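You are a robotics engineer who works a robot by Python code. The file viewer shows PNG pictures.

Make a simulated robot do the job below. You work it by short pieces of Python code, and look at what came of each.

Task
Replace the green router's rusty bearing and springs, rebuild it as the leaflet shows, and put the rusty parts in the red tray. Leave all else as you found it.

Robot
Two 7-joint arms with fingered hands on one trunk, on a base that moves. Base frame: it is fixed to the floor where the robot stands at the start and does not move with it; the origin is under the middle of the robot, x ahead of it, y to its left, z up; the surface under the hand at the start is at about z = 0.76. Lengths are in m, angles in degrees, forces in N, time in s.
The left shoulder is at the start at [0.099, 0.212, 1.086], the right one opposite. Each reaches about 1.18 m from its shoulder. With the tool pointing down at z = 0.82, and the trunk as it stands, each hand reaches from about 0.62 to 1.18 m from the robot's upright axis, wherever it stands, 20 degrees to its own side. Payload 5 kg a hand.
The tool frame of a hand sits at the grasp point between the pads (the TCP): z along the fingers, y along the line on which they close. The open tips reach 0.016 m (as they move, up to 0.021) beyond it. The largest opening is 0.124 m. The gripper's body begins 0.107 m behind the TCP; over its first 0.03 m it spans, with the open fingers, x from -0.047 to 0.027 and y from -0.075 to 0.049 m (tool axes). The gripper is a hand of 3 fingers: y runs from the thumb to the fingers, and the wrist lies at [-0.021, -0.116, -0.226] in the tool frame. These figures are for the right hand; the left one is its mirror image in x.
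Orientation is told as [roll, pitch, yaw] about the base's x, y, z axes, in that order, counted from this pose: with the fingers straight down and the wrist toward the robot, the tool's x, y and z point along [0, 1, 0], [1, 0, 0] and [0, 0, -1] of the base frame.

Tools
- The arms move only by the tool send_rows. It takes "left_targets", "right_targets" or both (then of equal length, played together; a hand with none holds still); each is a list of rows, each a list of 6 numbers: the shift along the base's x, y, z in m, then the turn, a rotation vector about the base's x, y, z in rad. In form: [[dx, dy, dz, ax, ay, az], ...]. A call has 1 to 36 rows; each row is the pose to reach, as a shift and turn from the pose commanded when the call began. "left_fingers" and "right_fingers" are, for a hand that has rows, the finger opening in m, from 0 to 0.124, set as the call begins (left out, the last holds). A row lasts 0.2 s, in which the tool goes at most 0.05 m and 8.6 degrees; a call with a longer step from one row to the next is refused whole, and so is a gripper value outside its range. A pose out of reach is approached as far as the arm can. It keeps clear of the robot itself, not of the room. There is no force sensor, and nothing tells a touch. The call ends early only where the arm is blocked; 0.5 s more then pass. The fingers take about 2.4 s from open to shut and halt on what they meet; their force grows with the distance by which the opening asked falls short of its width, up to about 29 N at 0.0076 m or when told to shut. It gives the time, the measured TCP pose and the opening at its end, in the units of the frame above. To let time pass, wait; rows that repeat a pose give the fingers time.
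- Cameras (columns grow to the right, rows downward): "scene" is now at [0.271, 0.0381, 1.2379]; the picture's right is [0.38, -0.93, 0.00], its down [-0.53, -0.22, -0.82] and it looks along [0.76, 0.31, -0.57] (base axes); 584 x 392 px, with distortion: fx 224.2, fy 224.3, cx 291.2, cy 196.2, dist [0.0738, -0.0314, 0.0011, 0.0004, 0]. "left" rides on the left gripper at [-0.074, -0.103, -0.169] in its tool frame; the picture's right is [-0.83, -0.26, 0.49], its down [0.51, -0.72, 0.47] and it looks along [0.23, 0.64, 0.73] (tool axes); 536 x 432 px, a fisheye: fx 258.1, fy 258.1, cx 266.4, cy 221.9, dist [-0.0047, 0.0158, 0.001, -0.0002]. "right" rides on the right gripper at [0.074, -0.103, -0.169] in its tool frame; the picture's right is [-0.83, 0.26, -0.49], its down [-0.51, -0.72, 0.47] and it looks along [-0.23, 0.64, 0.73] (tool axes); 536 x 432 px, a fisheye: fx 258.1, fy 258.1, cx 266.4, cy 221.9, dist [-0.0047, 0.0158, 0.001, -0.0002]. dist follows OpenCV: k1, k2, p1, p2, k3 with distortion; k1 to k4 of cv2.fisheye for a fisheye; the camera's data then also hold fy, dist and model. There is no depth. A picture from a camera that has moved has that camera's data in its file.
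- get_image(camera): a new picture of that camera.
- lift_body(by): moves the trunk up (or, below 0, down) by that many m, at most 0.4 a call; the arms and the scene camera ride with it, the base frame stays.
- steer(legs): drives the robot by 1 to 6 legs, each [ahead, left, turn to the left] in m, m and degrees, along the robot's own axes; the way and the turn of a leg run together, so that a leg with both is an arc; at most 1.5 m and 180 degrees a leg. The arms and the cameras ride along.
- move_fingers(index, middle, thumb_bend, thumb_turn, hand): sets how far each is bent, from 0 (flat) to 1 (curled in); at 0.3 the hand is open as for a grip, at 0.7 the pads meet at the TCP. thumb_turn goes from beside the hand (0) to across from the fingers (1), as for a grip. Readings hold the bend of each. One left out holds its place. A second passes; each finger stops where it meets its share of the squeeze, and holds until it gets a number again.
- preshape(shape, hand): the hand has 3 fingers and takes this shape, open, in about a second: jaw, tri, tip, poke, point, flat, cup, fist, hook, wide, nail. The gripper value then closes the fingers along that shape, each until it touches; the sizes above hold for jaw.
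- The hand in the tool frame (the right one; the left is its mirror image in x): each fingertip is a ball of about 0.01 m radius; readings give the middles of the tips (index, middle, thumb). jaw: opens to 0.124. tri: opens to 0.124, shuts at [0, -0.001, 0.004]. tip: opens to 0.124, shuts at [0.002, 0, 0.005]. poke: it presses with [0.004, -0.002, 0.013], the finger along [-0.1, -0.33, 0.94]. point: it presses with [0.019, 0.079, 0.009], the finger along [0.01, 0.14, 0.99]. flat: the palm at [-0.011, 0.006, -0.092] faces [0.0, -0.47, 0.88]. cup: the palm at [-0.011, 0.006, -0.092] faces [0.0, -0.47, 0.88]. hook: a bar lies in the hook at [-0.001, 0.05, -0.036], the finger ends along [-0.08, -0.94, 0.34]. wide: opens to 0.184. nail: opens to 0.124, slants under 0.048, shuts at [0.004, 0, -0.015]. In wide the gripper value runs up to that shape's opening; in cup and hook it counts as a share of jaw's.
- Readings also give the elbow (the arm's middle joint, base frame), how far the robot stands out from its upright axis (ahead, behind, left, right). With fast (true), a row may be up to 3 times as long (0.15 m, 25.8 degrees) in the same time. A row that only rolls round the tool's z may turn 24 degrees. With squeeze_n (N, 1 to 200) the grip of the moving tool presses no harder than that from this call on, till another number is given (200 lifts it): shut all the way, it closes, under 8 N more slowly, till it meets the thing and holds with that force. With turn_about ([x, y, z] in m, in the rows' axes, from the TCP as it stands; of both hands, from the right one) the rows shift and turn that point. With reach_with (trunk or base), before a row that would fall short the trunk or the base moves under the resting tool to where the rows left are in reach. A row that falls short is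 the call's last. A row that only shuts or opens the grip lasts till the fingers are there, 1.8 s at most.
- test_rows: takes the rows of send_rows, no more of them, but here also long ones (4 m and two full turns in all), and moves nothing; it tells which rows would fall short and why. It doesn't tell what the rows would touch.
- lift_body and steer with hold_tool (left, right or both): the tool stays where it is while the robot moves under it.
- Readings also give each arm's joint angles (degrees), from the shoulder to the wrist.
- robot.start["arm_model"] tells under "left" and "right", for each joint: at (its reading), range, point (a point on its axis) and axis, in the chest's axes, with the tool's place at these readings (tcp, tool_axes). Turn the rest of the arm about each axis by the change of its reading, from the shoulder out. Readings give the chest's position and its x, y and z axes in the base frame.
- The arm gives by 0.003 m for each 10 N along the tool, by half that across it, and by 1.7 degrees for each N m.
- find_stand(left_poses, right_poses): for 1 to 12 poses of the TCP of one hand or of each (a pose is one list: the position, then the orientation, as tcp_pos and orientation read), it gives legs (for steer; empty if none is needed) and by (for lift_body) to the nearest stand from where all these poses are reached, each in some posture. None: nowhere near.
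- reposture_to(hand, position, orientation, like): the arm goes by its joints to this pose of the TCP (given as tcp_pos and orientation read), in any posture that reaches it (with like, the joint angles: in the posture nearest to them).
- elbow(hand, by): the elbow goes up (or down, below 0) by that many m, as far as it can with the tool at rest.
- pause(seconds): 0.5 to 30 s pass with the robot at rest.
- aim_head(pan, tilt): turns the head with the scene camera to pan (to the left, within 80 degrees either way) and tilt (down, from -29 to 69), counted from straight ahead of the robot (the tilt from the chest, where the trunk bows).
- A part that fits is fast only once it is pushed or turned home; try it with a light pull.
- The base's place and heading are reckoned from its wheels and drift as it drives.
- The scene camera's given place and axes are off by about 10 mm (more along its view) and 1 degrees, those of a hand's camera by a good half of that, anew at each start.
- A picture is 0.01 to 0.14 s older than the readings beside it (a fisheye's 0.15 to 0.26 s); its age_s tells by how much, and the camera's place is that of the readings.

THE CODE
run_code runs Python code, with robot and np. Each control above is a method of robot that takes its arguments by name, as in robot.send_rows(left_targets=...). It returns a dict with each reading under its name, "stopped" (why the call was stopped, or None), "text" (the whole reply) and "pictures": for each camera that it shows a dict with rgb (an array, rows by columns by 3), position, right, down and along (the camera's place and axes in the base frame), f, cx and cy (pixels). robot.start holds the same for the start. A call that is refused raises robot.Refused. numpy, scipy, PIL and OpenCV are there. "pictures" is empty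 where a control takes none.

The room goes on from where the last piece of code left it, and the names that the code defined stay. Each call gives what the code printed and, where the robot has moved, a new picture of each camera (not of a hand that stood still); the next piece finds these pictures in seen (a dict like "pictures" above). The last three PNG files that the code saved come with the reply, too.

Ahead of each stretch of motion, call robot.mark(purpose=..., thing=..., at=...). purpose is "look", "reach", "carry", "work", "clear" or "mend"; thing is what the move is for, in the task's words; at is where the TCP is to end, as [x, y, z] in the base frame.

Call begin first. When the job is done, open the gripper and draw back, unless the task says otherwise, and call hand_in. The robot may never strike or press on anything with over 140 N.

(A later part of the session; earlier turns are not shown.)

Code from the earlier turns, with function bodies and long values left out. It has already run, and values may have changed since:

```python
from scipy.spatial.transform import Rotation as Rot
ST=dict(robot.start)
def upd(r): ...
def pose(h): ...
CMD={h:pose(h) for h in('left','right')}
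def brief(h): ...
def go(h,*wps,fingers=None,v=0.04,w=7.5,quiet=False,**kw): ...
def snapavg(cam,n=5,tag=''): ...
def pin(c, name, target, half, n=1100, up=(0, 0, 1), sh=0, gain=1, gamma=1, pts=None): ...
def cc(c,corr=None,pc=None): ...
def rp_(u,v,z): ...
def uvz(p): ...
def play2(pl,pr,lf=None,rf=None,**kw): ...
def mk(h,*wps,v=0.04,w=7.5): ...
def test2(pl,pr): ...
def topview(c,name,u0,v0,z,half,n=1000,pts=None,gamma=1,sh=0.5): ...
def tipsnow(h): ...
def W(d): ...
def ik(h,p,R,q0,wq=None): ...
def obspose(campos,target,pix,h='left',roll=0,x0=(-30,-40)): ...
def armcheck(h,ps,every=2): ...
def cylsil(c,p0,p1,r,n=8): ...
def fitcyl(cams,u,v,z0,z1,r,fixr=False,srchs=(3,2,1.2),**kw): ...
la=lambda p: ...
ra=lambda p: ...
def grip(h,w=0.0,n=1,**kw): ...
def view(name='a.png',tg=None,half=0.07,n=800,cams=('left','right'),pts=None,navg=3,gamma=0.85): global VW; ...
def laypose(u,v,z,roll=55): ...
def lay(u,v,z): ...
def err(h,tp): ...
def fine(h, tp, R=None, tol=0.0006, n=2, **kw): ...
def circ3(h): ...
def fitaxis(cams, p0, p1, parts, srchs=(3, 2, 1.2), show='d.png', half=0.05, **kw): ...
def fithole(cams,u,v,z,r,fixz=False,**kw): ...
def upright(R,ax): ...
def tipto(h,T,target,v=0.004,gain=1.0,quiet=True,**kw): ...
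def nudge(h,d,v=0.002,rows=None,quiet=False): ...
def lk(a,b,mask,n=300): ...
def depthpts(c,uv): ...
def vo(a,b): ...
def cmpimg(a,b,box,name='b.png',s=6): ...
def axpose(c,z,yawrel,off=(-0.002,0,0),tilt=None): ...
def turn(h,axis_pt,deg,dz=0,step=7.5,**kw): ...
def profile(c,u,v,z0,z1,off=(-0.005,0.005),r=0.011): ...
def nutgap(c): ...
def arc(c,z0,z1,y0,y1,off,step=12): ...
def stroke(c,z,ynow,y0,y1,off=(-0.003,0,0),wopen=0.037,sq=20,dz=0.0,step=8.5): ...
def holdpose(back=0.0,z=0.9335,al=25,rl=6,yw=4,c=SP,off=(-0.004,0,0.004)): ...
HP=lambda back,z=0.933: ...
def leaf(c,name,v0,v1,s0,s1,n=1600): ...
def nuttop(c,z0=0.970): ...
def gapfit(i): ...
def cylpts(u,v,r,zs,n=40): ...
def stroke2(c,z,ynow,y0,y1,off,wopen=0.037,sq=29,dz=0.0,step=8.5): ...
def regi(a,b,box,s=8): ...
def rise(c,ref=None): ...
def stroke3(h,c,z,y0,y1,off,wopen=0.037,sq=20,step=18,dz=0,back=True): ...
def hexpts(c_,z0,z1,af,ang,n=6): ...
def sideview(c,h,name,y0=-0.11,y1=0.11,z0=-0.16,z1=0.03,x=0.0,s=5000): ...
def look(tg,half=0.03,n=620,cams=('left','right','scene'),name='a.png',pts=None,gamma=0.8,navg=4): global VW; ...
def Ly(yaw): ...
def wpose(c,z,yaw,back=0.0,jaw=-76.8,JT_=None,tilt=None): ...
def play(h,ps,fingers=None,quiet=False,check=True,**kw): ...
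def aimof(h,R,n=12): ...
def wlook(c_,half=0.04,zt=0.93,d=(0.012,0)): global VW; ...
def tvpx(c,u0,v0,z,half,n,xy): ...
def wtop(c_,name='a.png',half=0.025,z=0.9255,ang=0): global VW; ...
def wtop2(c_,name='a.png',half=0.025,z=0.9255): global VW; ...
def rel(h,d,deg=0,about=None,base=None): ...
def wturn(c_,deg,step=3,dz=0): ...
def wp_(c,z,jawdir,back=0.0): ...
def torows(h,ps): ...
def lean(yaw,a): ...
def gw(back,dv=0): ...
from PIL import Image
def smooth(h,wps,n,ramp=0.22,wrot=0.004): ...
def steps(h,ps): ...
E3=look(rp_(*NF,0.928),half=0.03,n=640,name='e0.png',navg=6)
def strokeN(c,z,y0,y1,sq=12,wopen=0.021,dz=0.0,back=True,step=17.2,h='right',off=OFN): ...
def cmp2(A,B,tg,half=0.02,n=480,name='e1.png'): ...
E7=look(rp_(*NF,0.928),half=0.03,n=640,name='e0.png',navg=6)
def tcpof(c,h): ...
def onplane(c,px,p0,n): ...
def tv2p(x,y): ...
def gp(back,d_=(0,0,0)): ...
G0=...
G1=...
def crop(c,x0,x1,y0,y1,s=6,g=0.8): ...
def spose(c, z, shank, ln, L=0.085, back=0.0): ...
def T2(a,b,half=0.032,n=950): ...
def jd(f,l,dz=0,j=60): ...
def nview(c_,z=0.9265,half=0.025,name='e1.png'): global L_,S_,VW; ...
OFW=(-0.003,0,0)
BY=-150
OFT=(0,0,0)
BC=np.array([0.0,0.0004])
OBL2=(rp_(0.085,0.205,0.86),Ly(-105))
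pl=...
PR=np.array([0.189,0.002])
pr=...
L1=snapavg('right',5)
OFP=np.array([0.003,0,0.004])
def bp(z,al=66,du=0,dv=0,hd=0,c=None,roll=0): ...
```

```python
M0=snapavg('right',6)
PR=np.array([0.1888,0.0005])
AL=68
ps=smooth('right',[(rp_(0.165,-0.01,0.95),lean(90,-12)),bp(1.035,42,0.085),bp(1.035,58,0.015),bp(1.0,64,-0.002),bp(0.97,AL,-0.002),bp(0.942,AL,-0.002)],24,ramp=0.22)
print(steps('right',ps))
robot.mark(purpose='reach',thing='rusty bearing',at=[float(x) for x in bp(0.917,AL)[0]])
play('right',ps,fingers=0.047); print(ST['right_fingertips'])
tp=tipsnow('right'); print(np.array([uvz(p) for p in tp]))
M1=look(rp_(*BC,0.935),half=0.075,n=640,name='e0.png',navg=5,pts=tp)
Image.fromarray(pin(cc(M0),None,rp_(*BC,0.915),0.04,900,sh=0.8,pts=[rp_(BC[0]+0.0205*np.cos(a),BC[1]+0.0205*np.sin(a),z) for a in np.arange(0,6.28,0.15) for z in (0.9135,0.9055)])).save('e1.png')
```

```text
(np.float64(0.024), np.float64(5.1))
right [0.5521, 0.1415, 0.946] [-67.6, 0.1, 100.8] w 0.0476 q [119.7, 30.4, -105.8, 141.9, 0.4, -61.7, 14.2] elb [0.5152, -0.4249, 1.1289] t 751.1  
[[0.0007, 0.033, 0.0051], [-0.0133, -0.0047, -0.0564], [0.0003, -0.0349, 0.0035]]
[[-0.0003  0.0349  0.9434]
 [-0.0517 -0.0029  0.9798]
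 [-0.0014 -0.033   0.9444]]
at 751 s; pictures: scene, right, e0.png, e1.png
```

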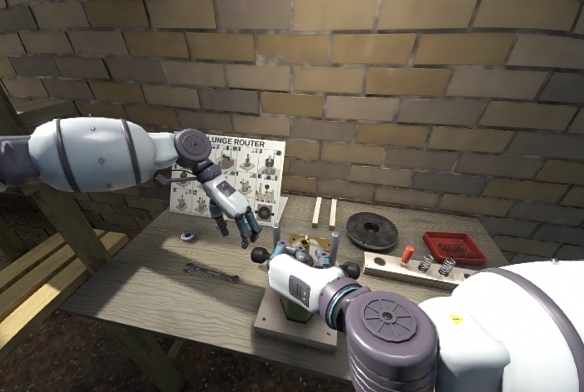

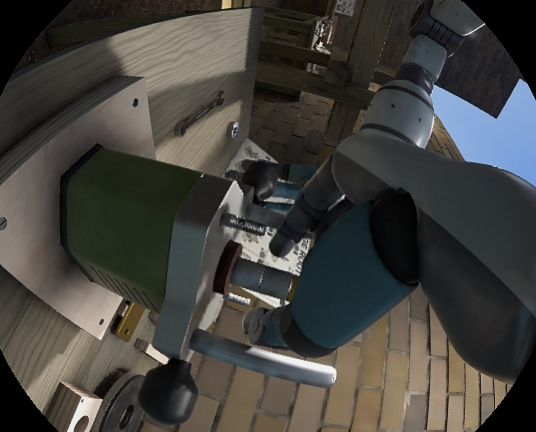

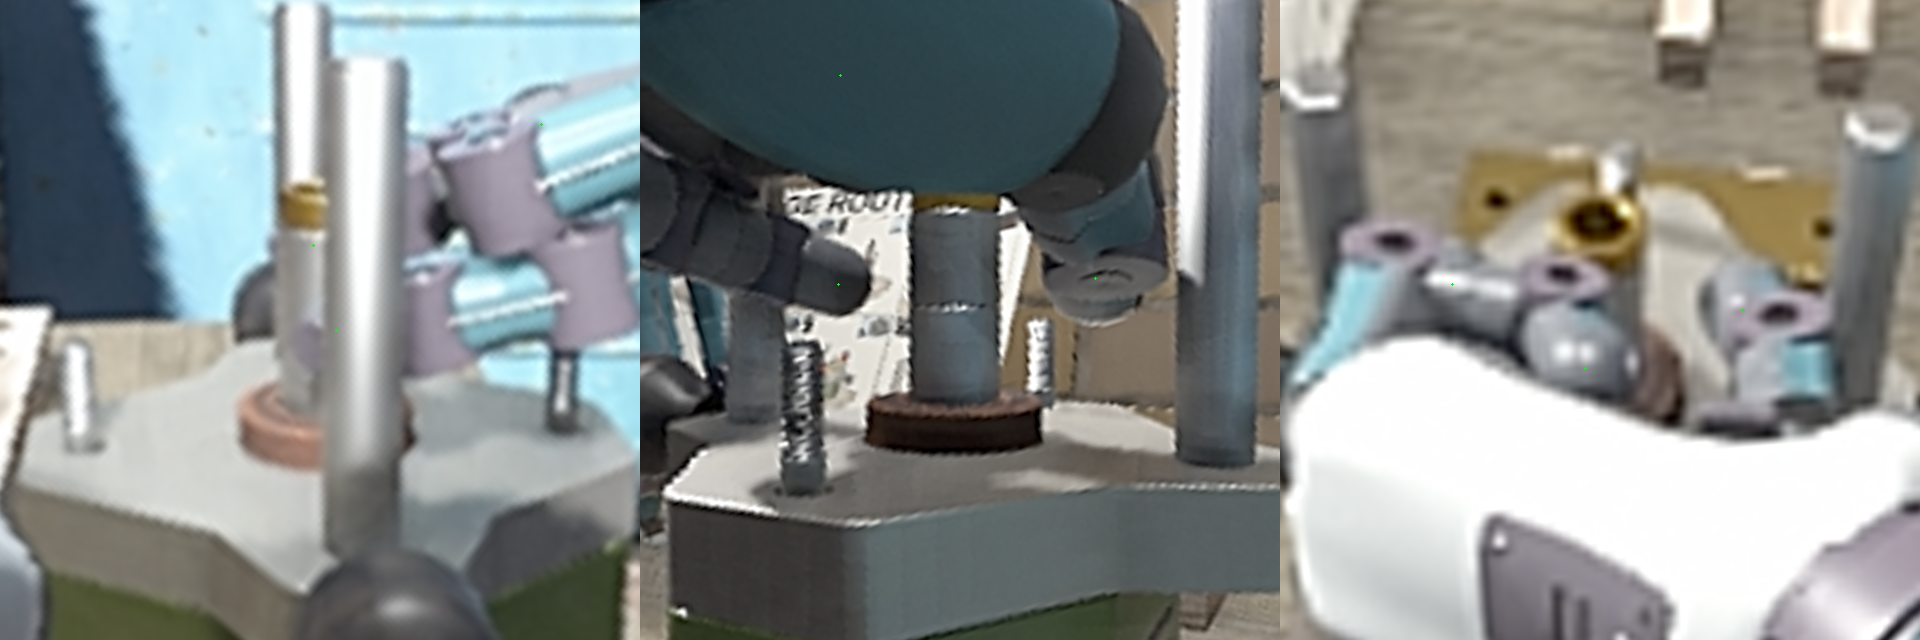

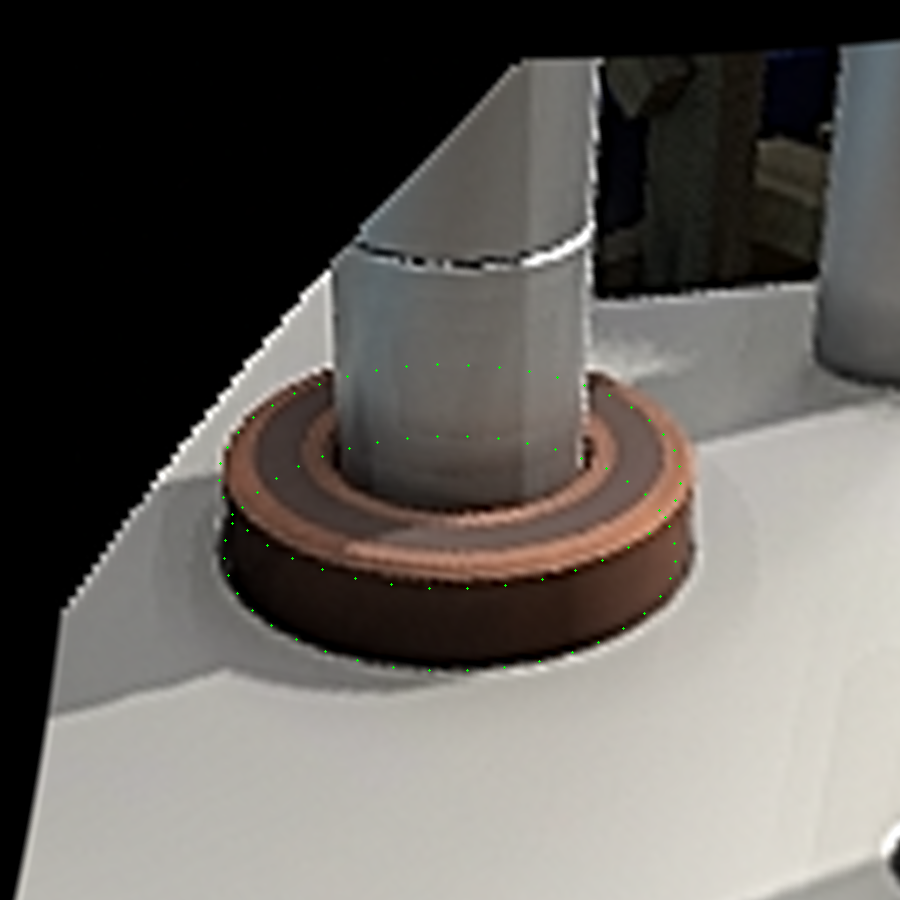

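```python
OFP=np.array([0.0005,-0.001,0.0043]); BC=np.array([0.0,0.001])
play('right',[bp(z,AL,-0.001) for z in (0.937,0.928,0.921,0.917,0.9158)]); print(ST['right_fingertips'])
tp=tipsnow('right'); print(np.array([uvz(p) for p in tp]))
M2=look(rp_(*BC,0.918),half=0.05,n=950,name='e0.png',navg=5,cams=('left','right'),gamma=0.7)
```

```text
right [0.5515, 0.1432, 0.9185] [-67.6, 0.1, 100.8] w 0.0476 q [116.6, 30.2, -107.5, 140.7, -3.7, -61.5, 14.2] elb [0.5152, -0.4207, 1.099] t 752.4  
[[0.0007, 0.033, 0.0051], [-0.0133, -0.0047, -0.0564], [0.0003, -0.0349, 0.0035]]
[[-0.0006  0.0367  0.9159]
 [-0.052  -0.0011  0.9523]
 [-0.0017 -0.0312  0.9169]]
at 752 s; pictures: scene, right, e0.png
```

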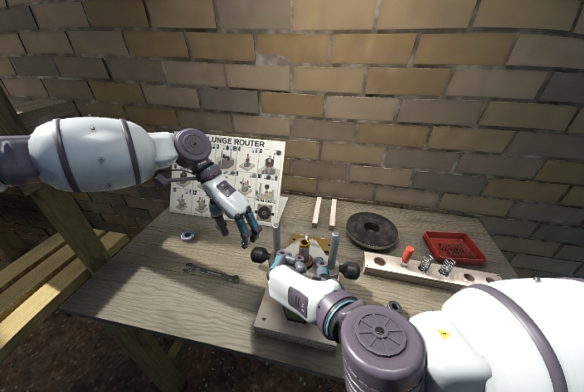

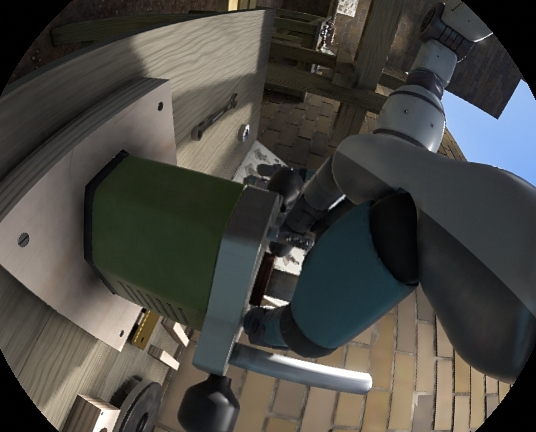

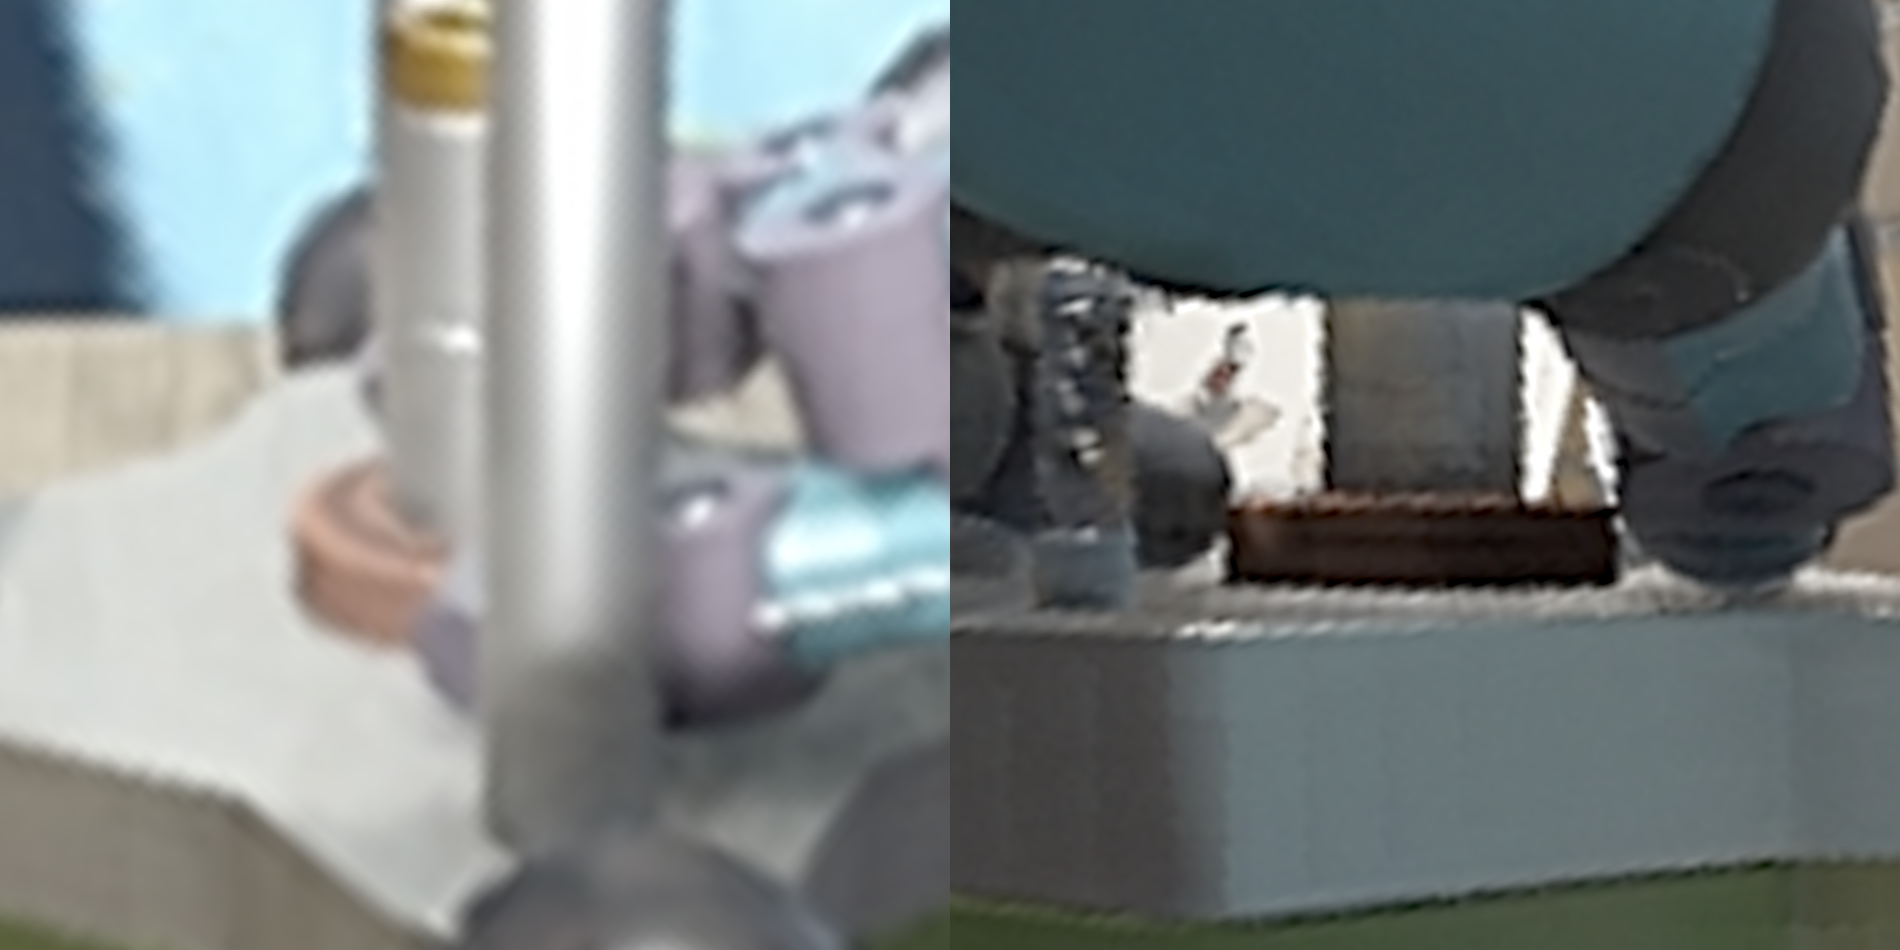

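```python
RL=-0.8
play('right',[bp(0.9149,AL,-0.0003,roll=RL)],quiet=True)
grip('right',0,n=2,squeeze_n=200)
tp=tipsnow('right'); print(np.array([uvz(p) for p in tp]))
M3=look(rp_(*BC,0.918),half=0.05,n=950,name='e0.png',navg=5,cams=('left','right'),gamma=0.7)
```

```text
right [0.5532, 0.1413, 0.9193] [-67.9, 0.8, 100.9] w 0.0364 q [116.9, 30.0, -107.6, 140.6, -3.4, -61.8, 13.7] elb [0.5152, -0.4175, 1.1049] t 754.0  
[[0.0002, 0.0271, 0.0052], [-0.0133, -0.0047, -0.0564], [-0.0004, -0.0323, 0.0037]] give [ 0.6 -0.4  2.3]
[[ 0.001   0.0286  0.9168]
 [-0.0508 -0.003   0.9529]
 [ 0.0002 -0.0308  0.9187]]
at 754 s; pictures: scene, right, e0.png
```

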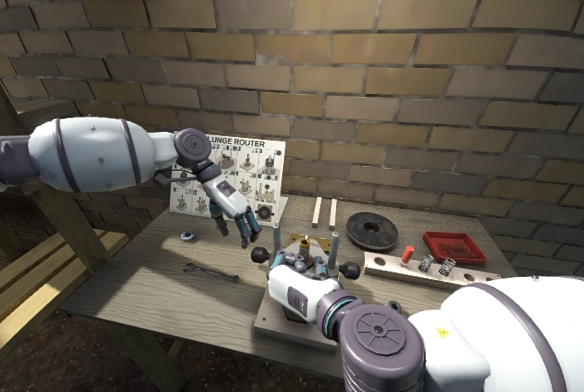

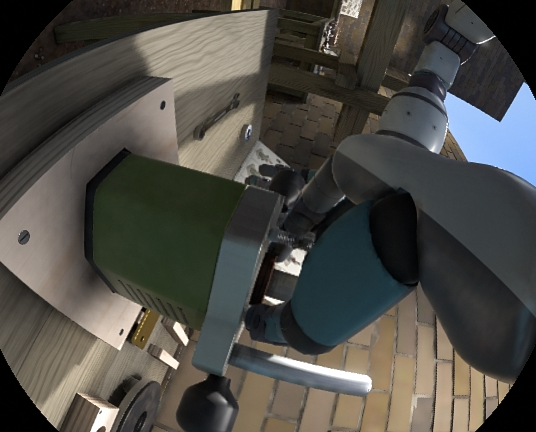

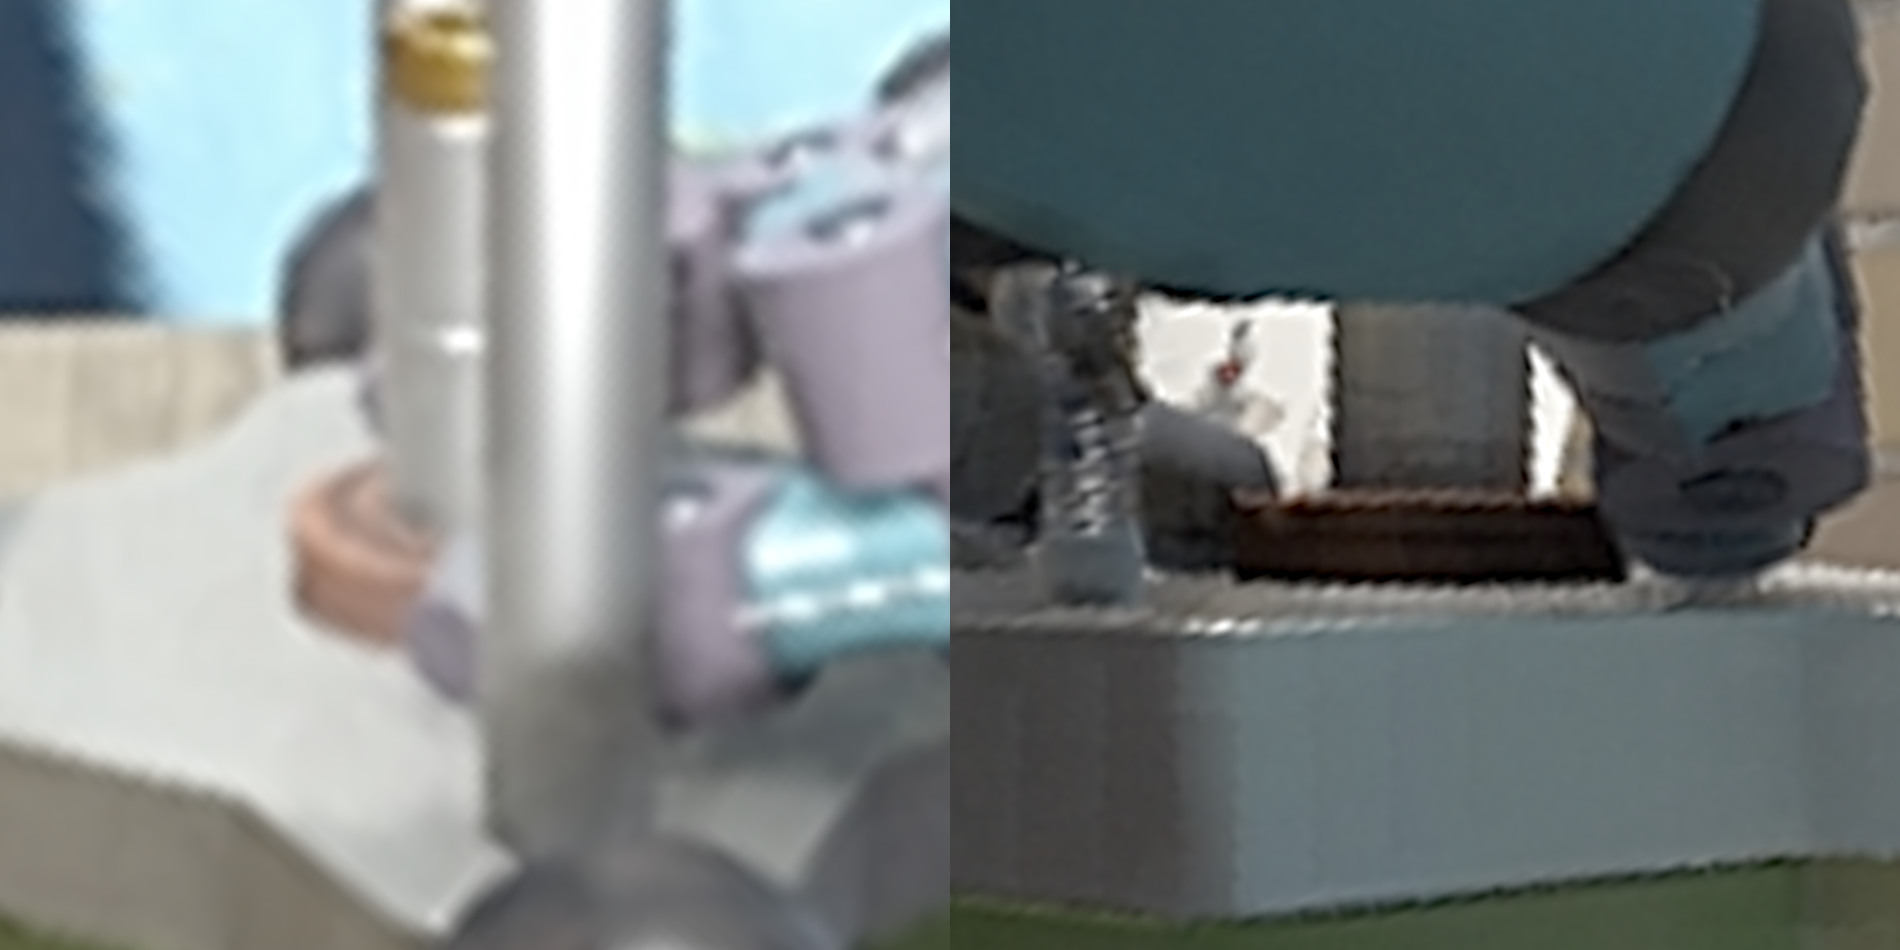

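```python
robot.mark(purpose='work',thing='rusty bearing',at=[float(x) for x in bp(0.927,AL)[0]])
play('right',[bp(z,AL,-0.0003,roll=RL) for z in (0.9175,0.9205,0.9235,0.926)]); print(ST['right_fingertips'],((pose('right')[0]-CMD['right'][0])*1000).round(1))
M4=look(rp_(*BC,0.918),half=0.05,n=950,name='e0.png',navg=5,cams=('left','right'),gamma=0.7)
```

```text
right [0.5528, 0.1418, 0.929] [-67.9, 0.7, 100.8] w 0.0204 q [117.6, 30.0, -107.5, 140.9, -2.8, -61.7, 14.2] elb [0.5171, -0.4195, 1.1157] t 755.3  
[[0.005, 0.0146, 0.0044], [-0.0124, -0.0037, -0.0719], [0.003, -0.016, 0.0024]] [0.2 0.1 0.9]
at 756 s; pictures: scene, right, e0.png
```

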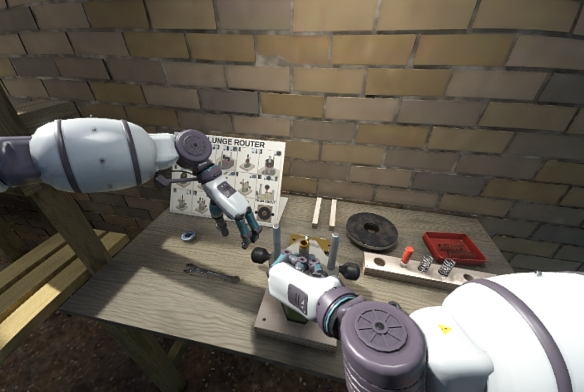

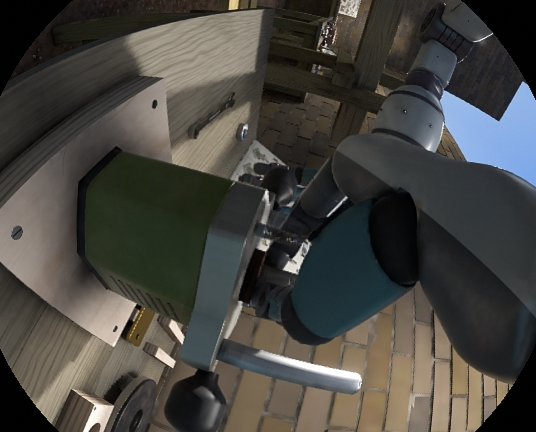

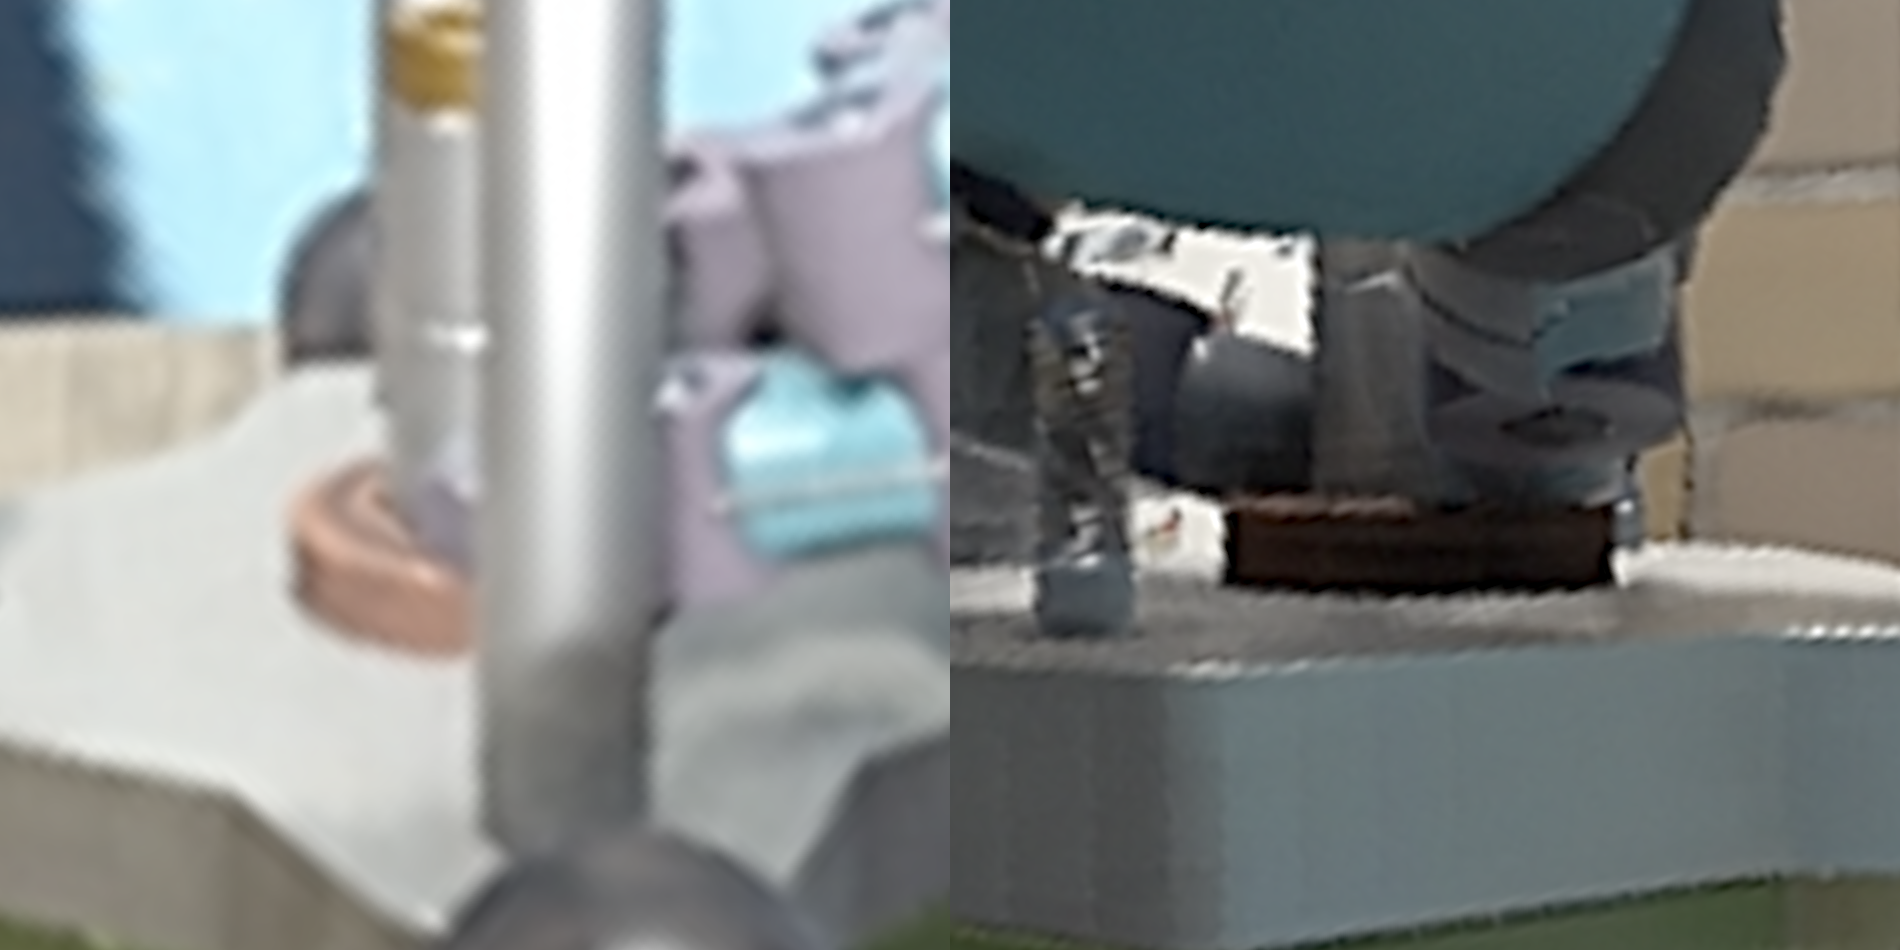

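```python
robot.mark(purpose='mend',thing='rusty bearing',at=[float(x) for x in bp(0.9155,AL)[0]])
play('right',[bp(z,AL,-0.0003,roll=0) for z in (0.926,0.926,0.925,0.920,0.9153)],fingers=0.046,quiet=True)
grip('right',0,n=2,squeeze_n=200)
ST_=[]
def rec():
    c=snapavg('right',5); l=snapavg('left',4); ST_.append((CMD['right'][0][2],c,l)); print('cmd %.4f read %.4f'%(CMD['right'][0][2],pose('right')[0][2]),ST['right_orientation'],ST['right_fingertips'][0],ST['right_fingertips'][2])
rec()
robot.mark(purpose='work',thing='rusty bearing',at=[float(x) for x in bp(0.92,AL)[0]])
for z in (0.9172,0.919):
    play('right',[bp(z,AL,-0.0003)],quiet=True); rec()
def strip(items,name='e0.png'):
    ref=cc(ST_[0][1]); out=[]
    for z,c,l in items:
        k=dict(ref); k['rgb']=c['rgb']; out.append(pin(k,None,rp_(*BC,0.917),0.05,950,sh=0.8,gamma=0.7)[330:700])
    while len(out)%2: out.append(0*out[0])
    Image.fromarray(np.vstack([np.hstack(out[i:i+2]) for i in range(0,len(out),2)])).save(name)
strip(ST_)
```

```text
right [0.5531, 0.1424, 0.9236] [-68.2, -0.2, 100.9] w 0.0272 q [116.3, 30.5, -107.4, 140.5, -4.6, -61.1, 14.4] elb [0.5119, -0.4253, 1.1028] t 757.9  
[[0.0024, 0.0176, 0.0036], [-0.0116, -0.005, -0.0668], [-0.0003, -0.0152, 0.0009]] give [0.5 0.7 6.2]
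cmd 0.9174 read 0.9236 [-68.2, -0.2, 100.9] [0.0024, 0.0176, 0.0036] [-0.0003, -0.0152, 0.0009]
cmd 0.9193 read 0.9240 [-68.2, -0.3, 100.8] [0.0019, 0.0175, 0.0031] [-0.0008, -0.0151, 0.0021]
cmd 0.9211 read 0.9232 [-68.2, -0.2, 100.8] [0.0031, 0.0172, 0.0042] [-0.0007, -0.0163, 0.0017]
at 759 s; pictures: scene, right, e0.png
```

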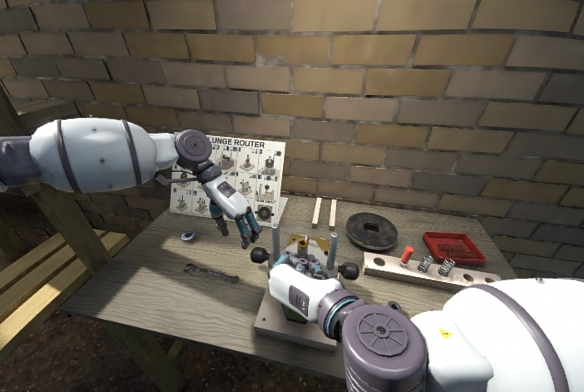

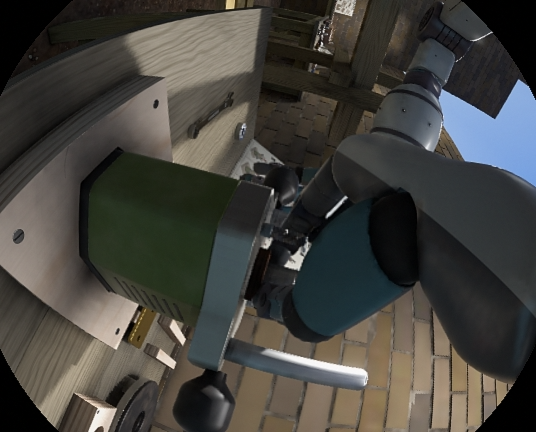

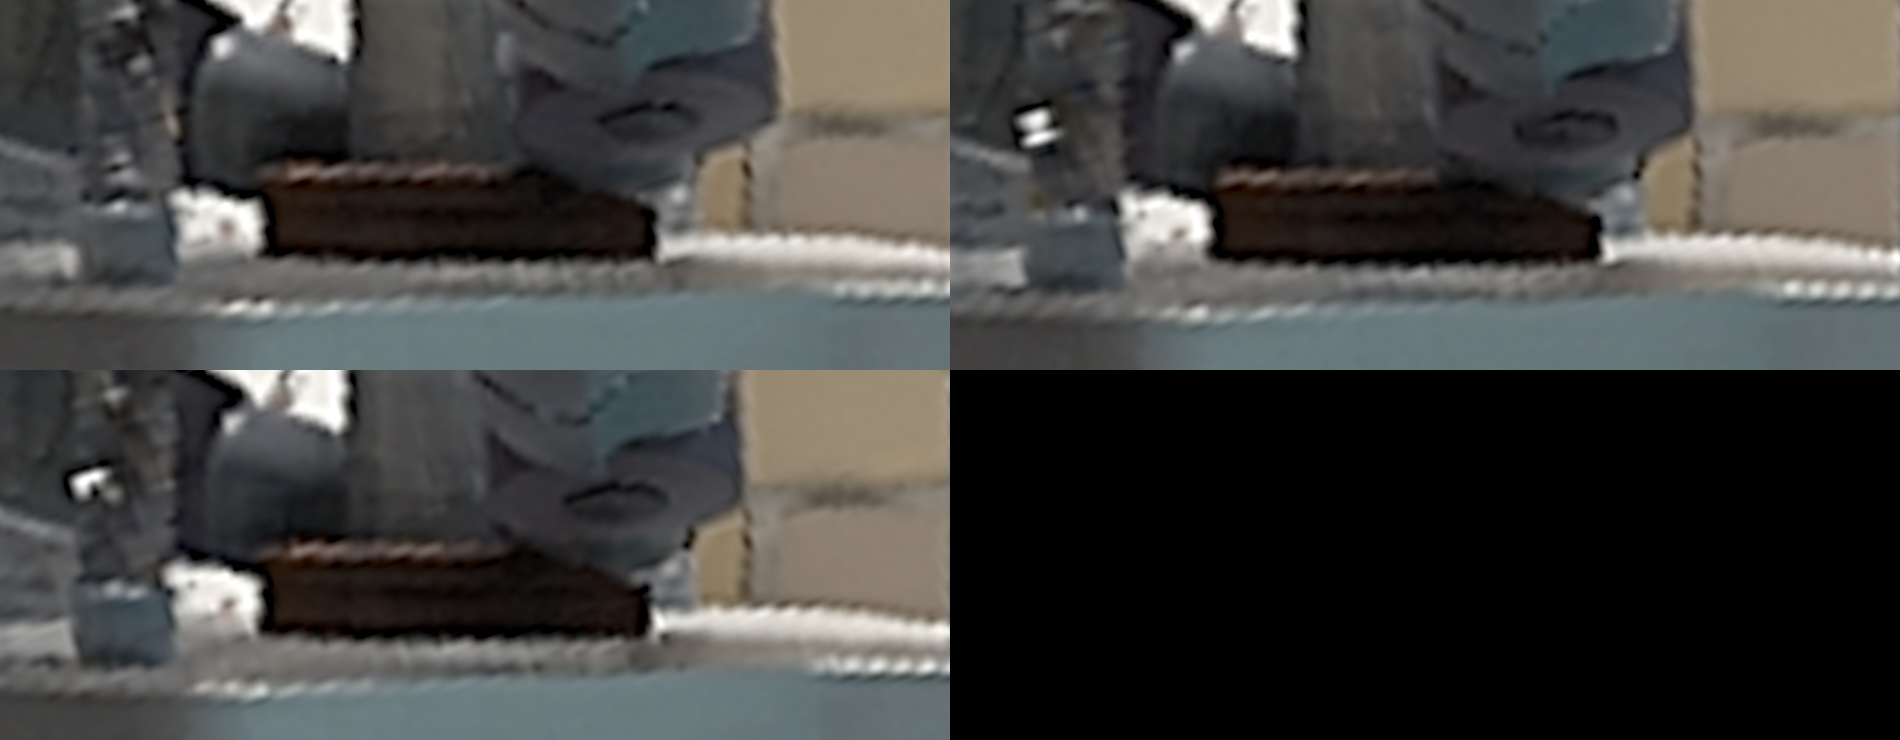

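```python
tp=tipsnow('right'); print(np.array([uvz(p) for p in tp]), ST['right_gripper_width']); print([k for k in ST if 'right' in k]); print(ST.get('right_finger bends',None))
M5=look(rp_(*BC,0.925),half=0.05,n=640,name='e0.png',navg=6,gamma=0.7,pts=tp)
print(ST['text'][:1500])
```

```text
[[-0.0008  0.018   0.9188]
 [-0.0652 -0.0029  0.9608]
 [-0.0016 -0.0155  0.9232]] 0.0224
['right_tcp_pos', 'right_orientation', 'right_gripper_width', 'right_shape', 'right_bend', 'right_fingertips', 'right_joint angles', 'right_elbow', "right joints allow a turn about the tool's z of"]
None
taken
at 759 s; pictures: e0.png
```

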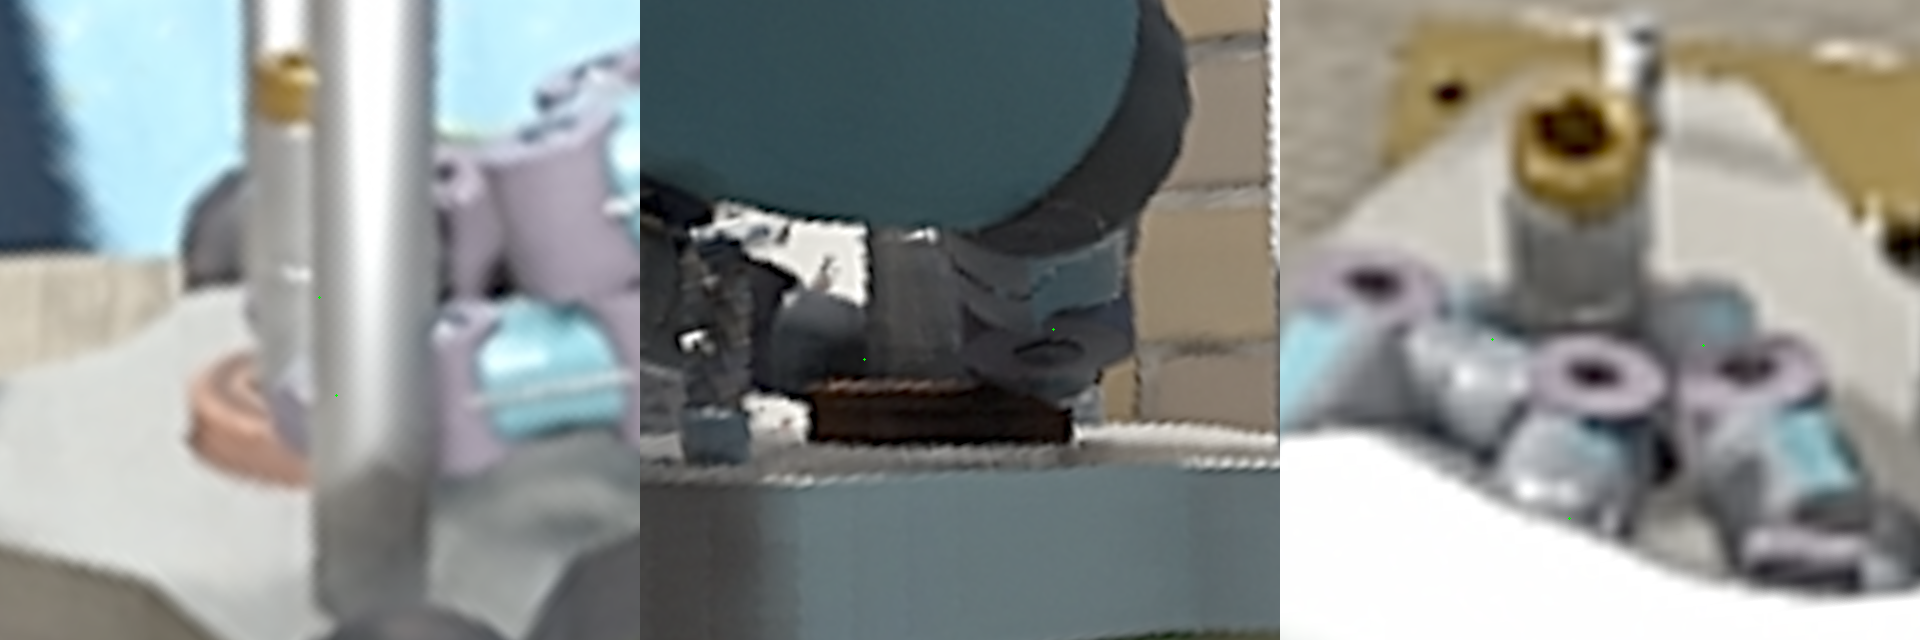

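```python
import inspect, time
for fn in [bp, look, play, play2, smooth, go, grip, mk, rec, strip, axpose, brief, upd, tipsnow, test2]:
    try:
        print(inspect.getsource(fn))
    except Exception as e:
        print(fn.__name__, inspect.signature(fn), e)
```

```text
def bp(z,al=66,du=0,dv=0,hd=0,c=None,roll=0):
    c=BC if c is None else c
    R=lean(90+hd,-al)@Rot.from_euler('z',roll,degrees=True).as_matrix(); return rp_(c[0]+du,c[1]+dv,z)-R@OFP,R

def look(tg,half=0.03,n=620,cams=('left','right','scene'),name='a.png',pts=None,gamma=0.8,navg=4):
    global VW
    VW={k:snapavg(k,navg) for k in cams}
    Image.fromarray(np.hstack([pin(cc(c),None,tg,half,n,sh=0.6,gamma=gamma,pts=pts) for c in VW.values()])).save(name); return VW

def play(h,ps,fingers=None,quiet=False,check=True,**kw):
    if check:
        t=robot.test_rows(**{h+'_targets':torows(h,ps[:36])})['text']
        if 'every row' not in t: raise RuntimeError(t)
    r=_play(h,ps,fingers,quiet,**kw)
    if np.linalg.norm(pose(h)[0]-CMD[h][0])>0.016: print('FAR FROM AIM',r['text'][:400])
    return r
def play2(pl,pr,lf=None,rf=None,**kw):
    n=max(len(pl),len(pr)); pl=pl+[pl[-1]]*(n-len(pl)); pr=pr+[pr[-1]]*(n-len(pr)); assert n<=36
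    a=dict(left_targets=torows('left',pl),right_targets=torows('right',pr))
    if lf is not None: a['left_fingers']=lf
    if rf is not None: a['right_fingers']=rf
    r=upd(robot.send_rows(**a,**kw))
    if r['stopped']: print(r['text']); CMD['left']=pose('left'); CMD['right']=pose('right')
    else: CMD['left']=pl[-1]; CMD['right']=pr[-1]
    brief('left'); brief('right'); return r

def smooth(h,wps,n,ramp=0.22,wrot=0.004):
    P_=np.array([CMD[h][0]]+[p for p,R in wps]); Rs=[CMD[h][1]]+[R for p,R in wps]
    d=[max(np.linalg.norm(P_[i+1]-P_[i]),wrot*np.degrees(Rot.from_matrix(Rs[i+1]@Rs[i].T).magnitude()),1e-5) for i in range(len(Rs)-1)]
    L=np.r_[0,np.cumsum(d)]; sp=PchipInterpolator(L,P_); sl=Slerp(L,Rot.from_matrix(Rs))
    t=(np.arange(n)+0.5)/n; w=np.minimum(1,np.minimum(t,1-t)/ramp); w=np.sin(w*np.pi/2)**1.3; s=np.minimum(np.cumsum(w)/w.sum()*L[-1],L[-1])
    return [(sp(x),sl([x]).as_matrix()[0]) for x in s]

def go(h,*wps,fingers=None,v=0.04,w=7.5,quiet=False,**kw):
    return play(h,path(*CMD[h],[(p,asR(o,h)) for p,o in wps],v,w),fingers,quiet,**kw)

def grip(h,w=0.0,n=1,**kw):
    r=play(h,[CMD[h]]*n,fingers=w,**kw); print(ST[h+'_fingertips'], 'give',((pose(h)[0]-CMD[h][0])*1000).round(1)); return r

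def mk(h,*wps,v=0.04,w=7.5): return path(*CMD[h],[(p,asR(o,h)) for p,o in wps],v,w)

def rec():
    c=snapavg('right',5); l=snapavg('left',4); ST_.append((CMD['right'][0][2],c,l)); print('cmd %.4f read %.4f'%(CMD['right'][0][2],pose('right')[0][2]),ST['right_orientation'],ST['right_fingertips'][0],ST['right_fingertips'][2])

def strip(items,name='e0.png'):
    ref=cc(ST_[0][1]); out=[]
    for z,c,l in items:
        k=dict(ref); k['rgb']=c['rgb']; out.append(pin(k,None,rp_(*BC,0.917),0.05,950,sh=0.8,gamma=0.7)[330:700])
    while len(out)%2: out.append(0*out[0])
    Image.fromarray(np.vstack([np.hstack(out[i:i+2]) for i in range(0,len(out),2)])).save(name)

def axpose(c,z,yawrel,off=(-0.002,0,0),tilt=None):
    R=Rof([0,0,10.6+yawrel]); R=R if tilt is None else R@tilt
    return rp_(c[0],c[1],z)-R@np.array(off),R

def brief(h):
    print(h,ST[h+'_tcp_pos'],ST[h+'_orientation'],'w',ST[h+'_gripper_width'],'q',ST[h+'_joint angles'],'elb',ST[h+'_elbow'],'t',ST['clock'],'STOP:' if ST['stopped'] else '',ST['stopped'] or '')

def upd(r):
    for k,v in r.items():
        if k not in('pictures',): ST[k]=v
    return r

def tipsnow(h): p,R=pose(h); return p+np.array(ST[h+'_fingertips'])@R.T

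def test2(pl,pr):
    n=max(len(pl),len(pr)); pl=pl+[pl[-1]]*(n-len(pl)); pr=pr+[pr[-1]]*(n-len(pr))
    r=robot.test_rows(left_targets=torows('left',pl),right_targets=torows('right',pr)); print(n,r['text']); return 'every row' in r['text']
at 759 s; pictures: none, as the robot has not moved
```

```python
VW=look(rp_(*BC,0.915),half=0.06,n=640,name='e0.png')
Image.fromarray(VW['scene']['rgb']).resize((1168,784),Image.LANCZOS).save('e1.png')
print(ST)
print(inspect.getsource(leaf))
```

```text
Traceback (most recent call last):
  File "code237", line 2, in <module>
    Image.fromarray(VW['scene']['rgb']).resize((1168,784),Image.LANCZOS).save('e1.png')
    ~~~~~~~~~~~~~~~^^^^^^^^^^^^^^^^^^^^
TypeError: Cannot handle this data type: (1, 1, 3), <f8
at 759 s; pictures: e0.png
```

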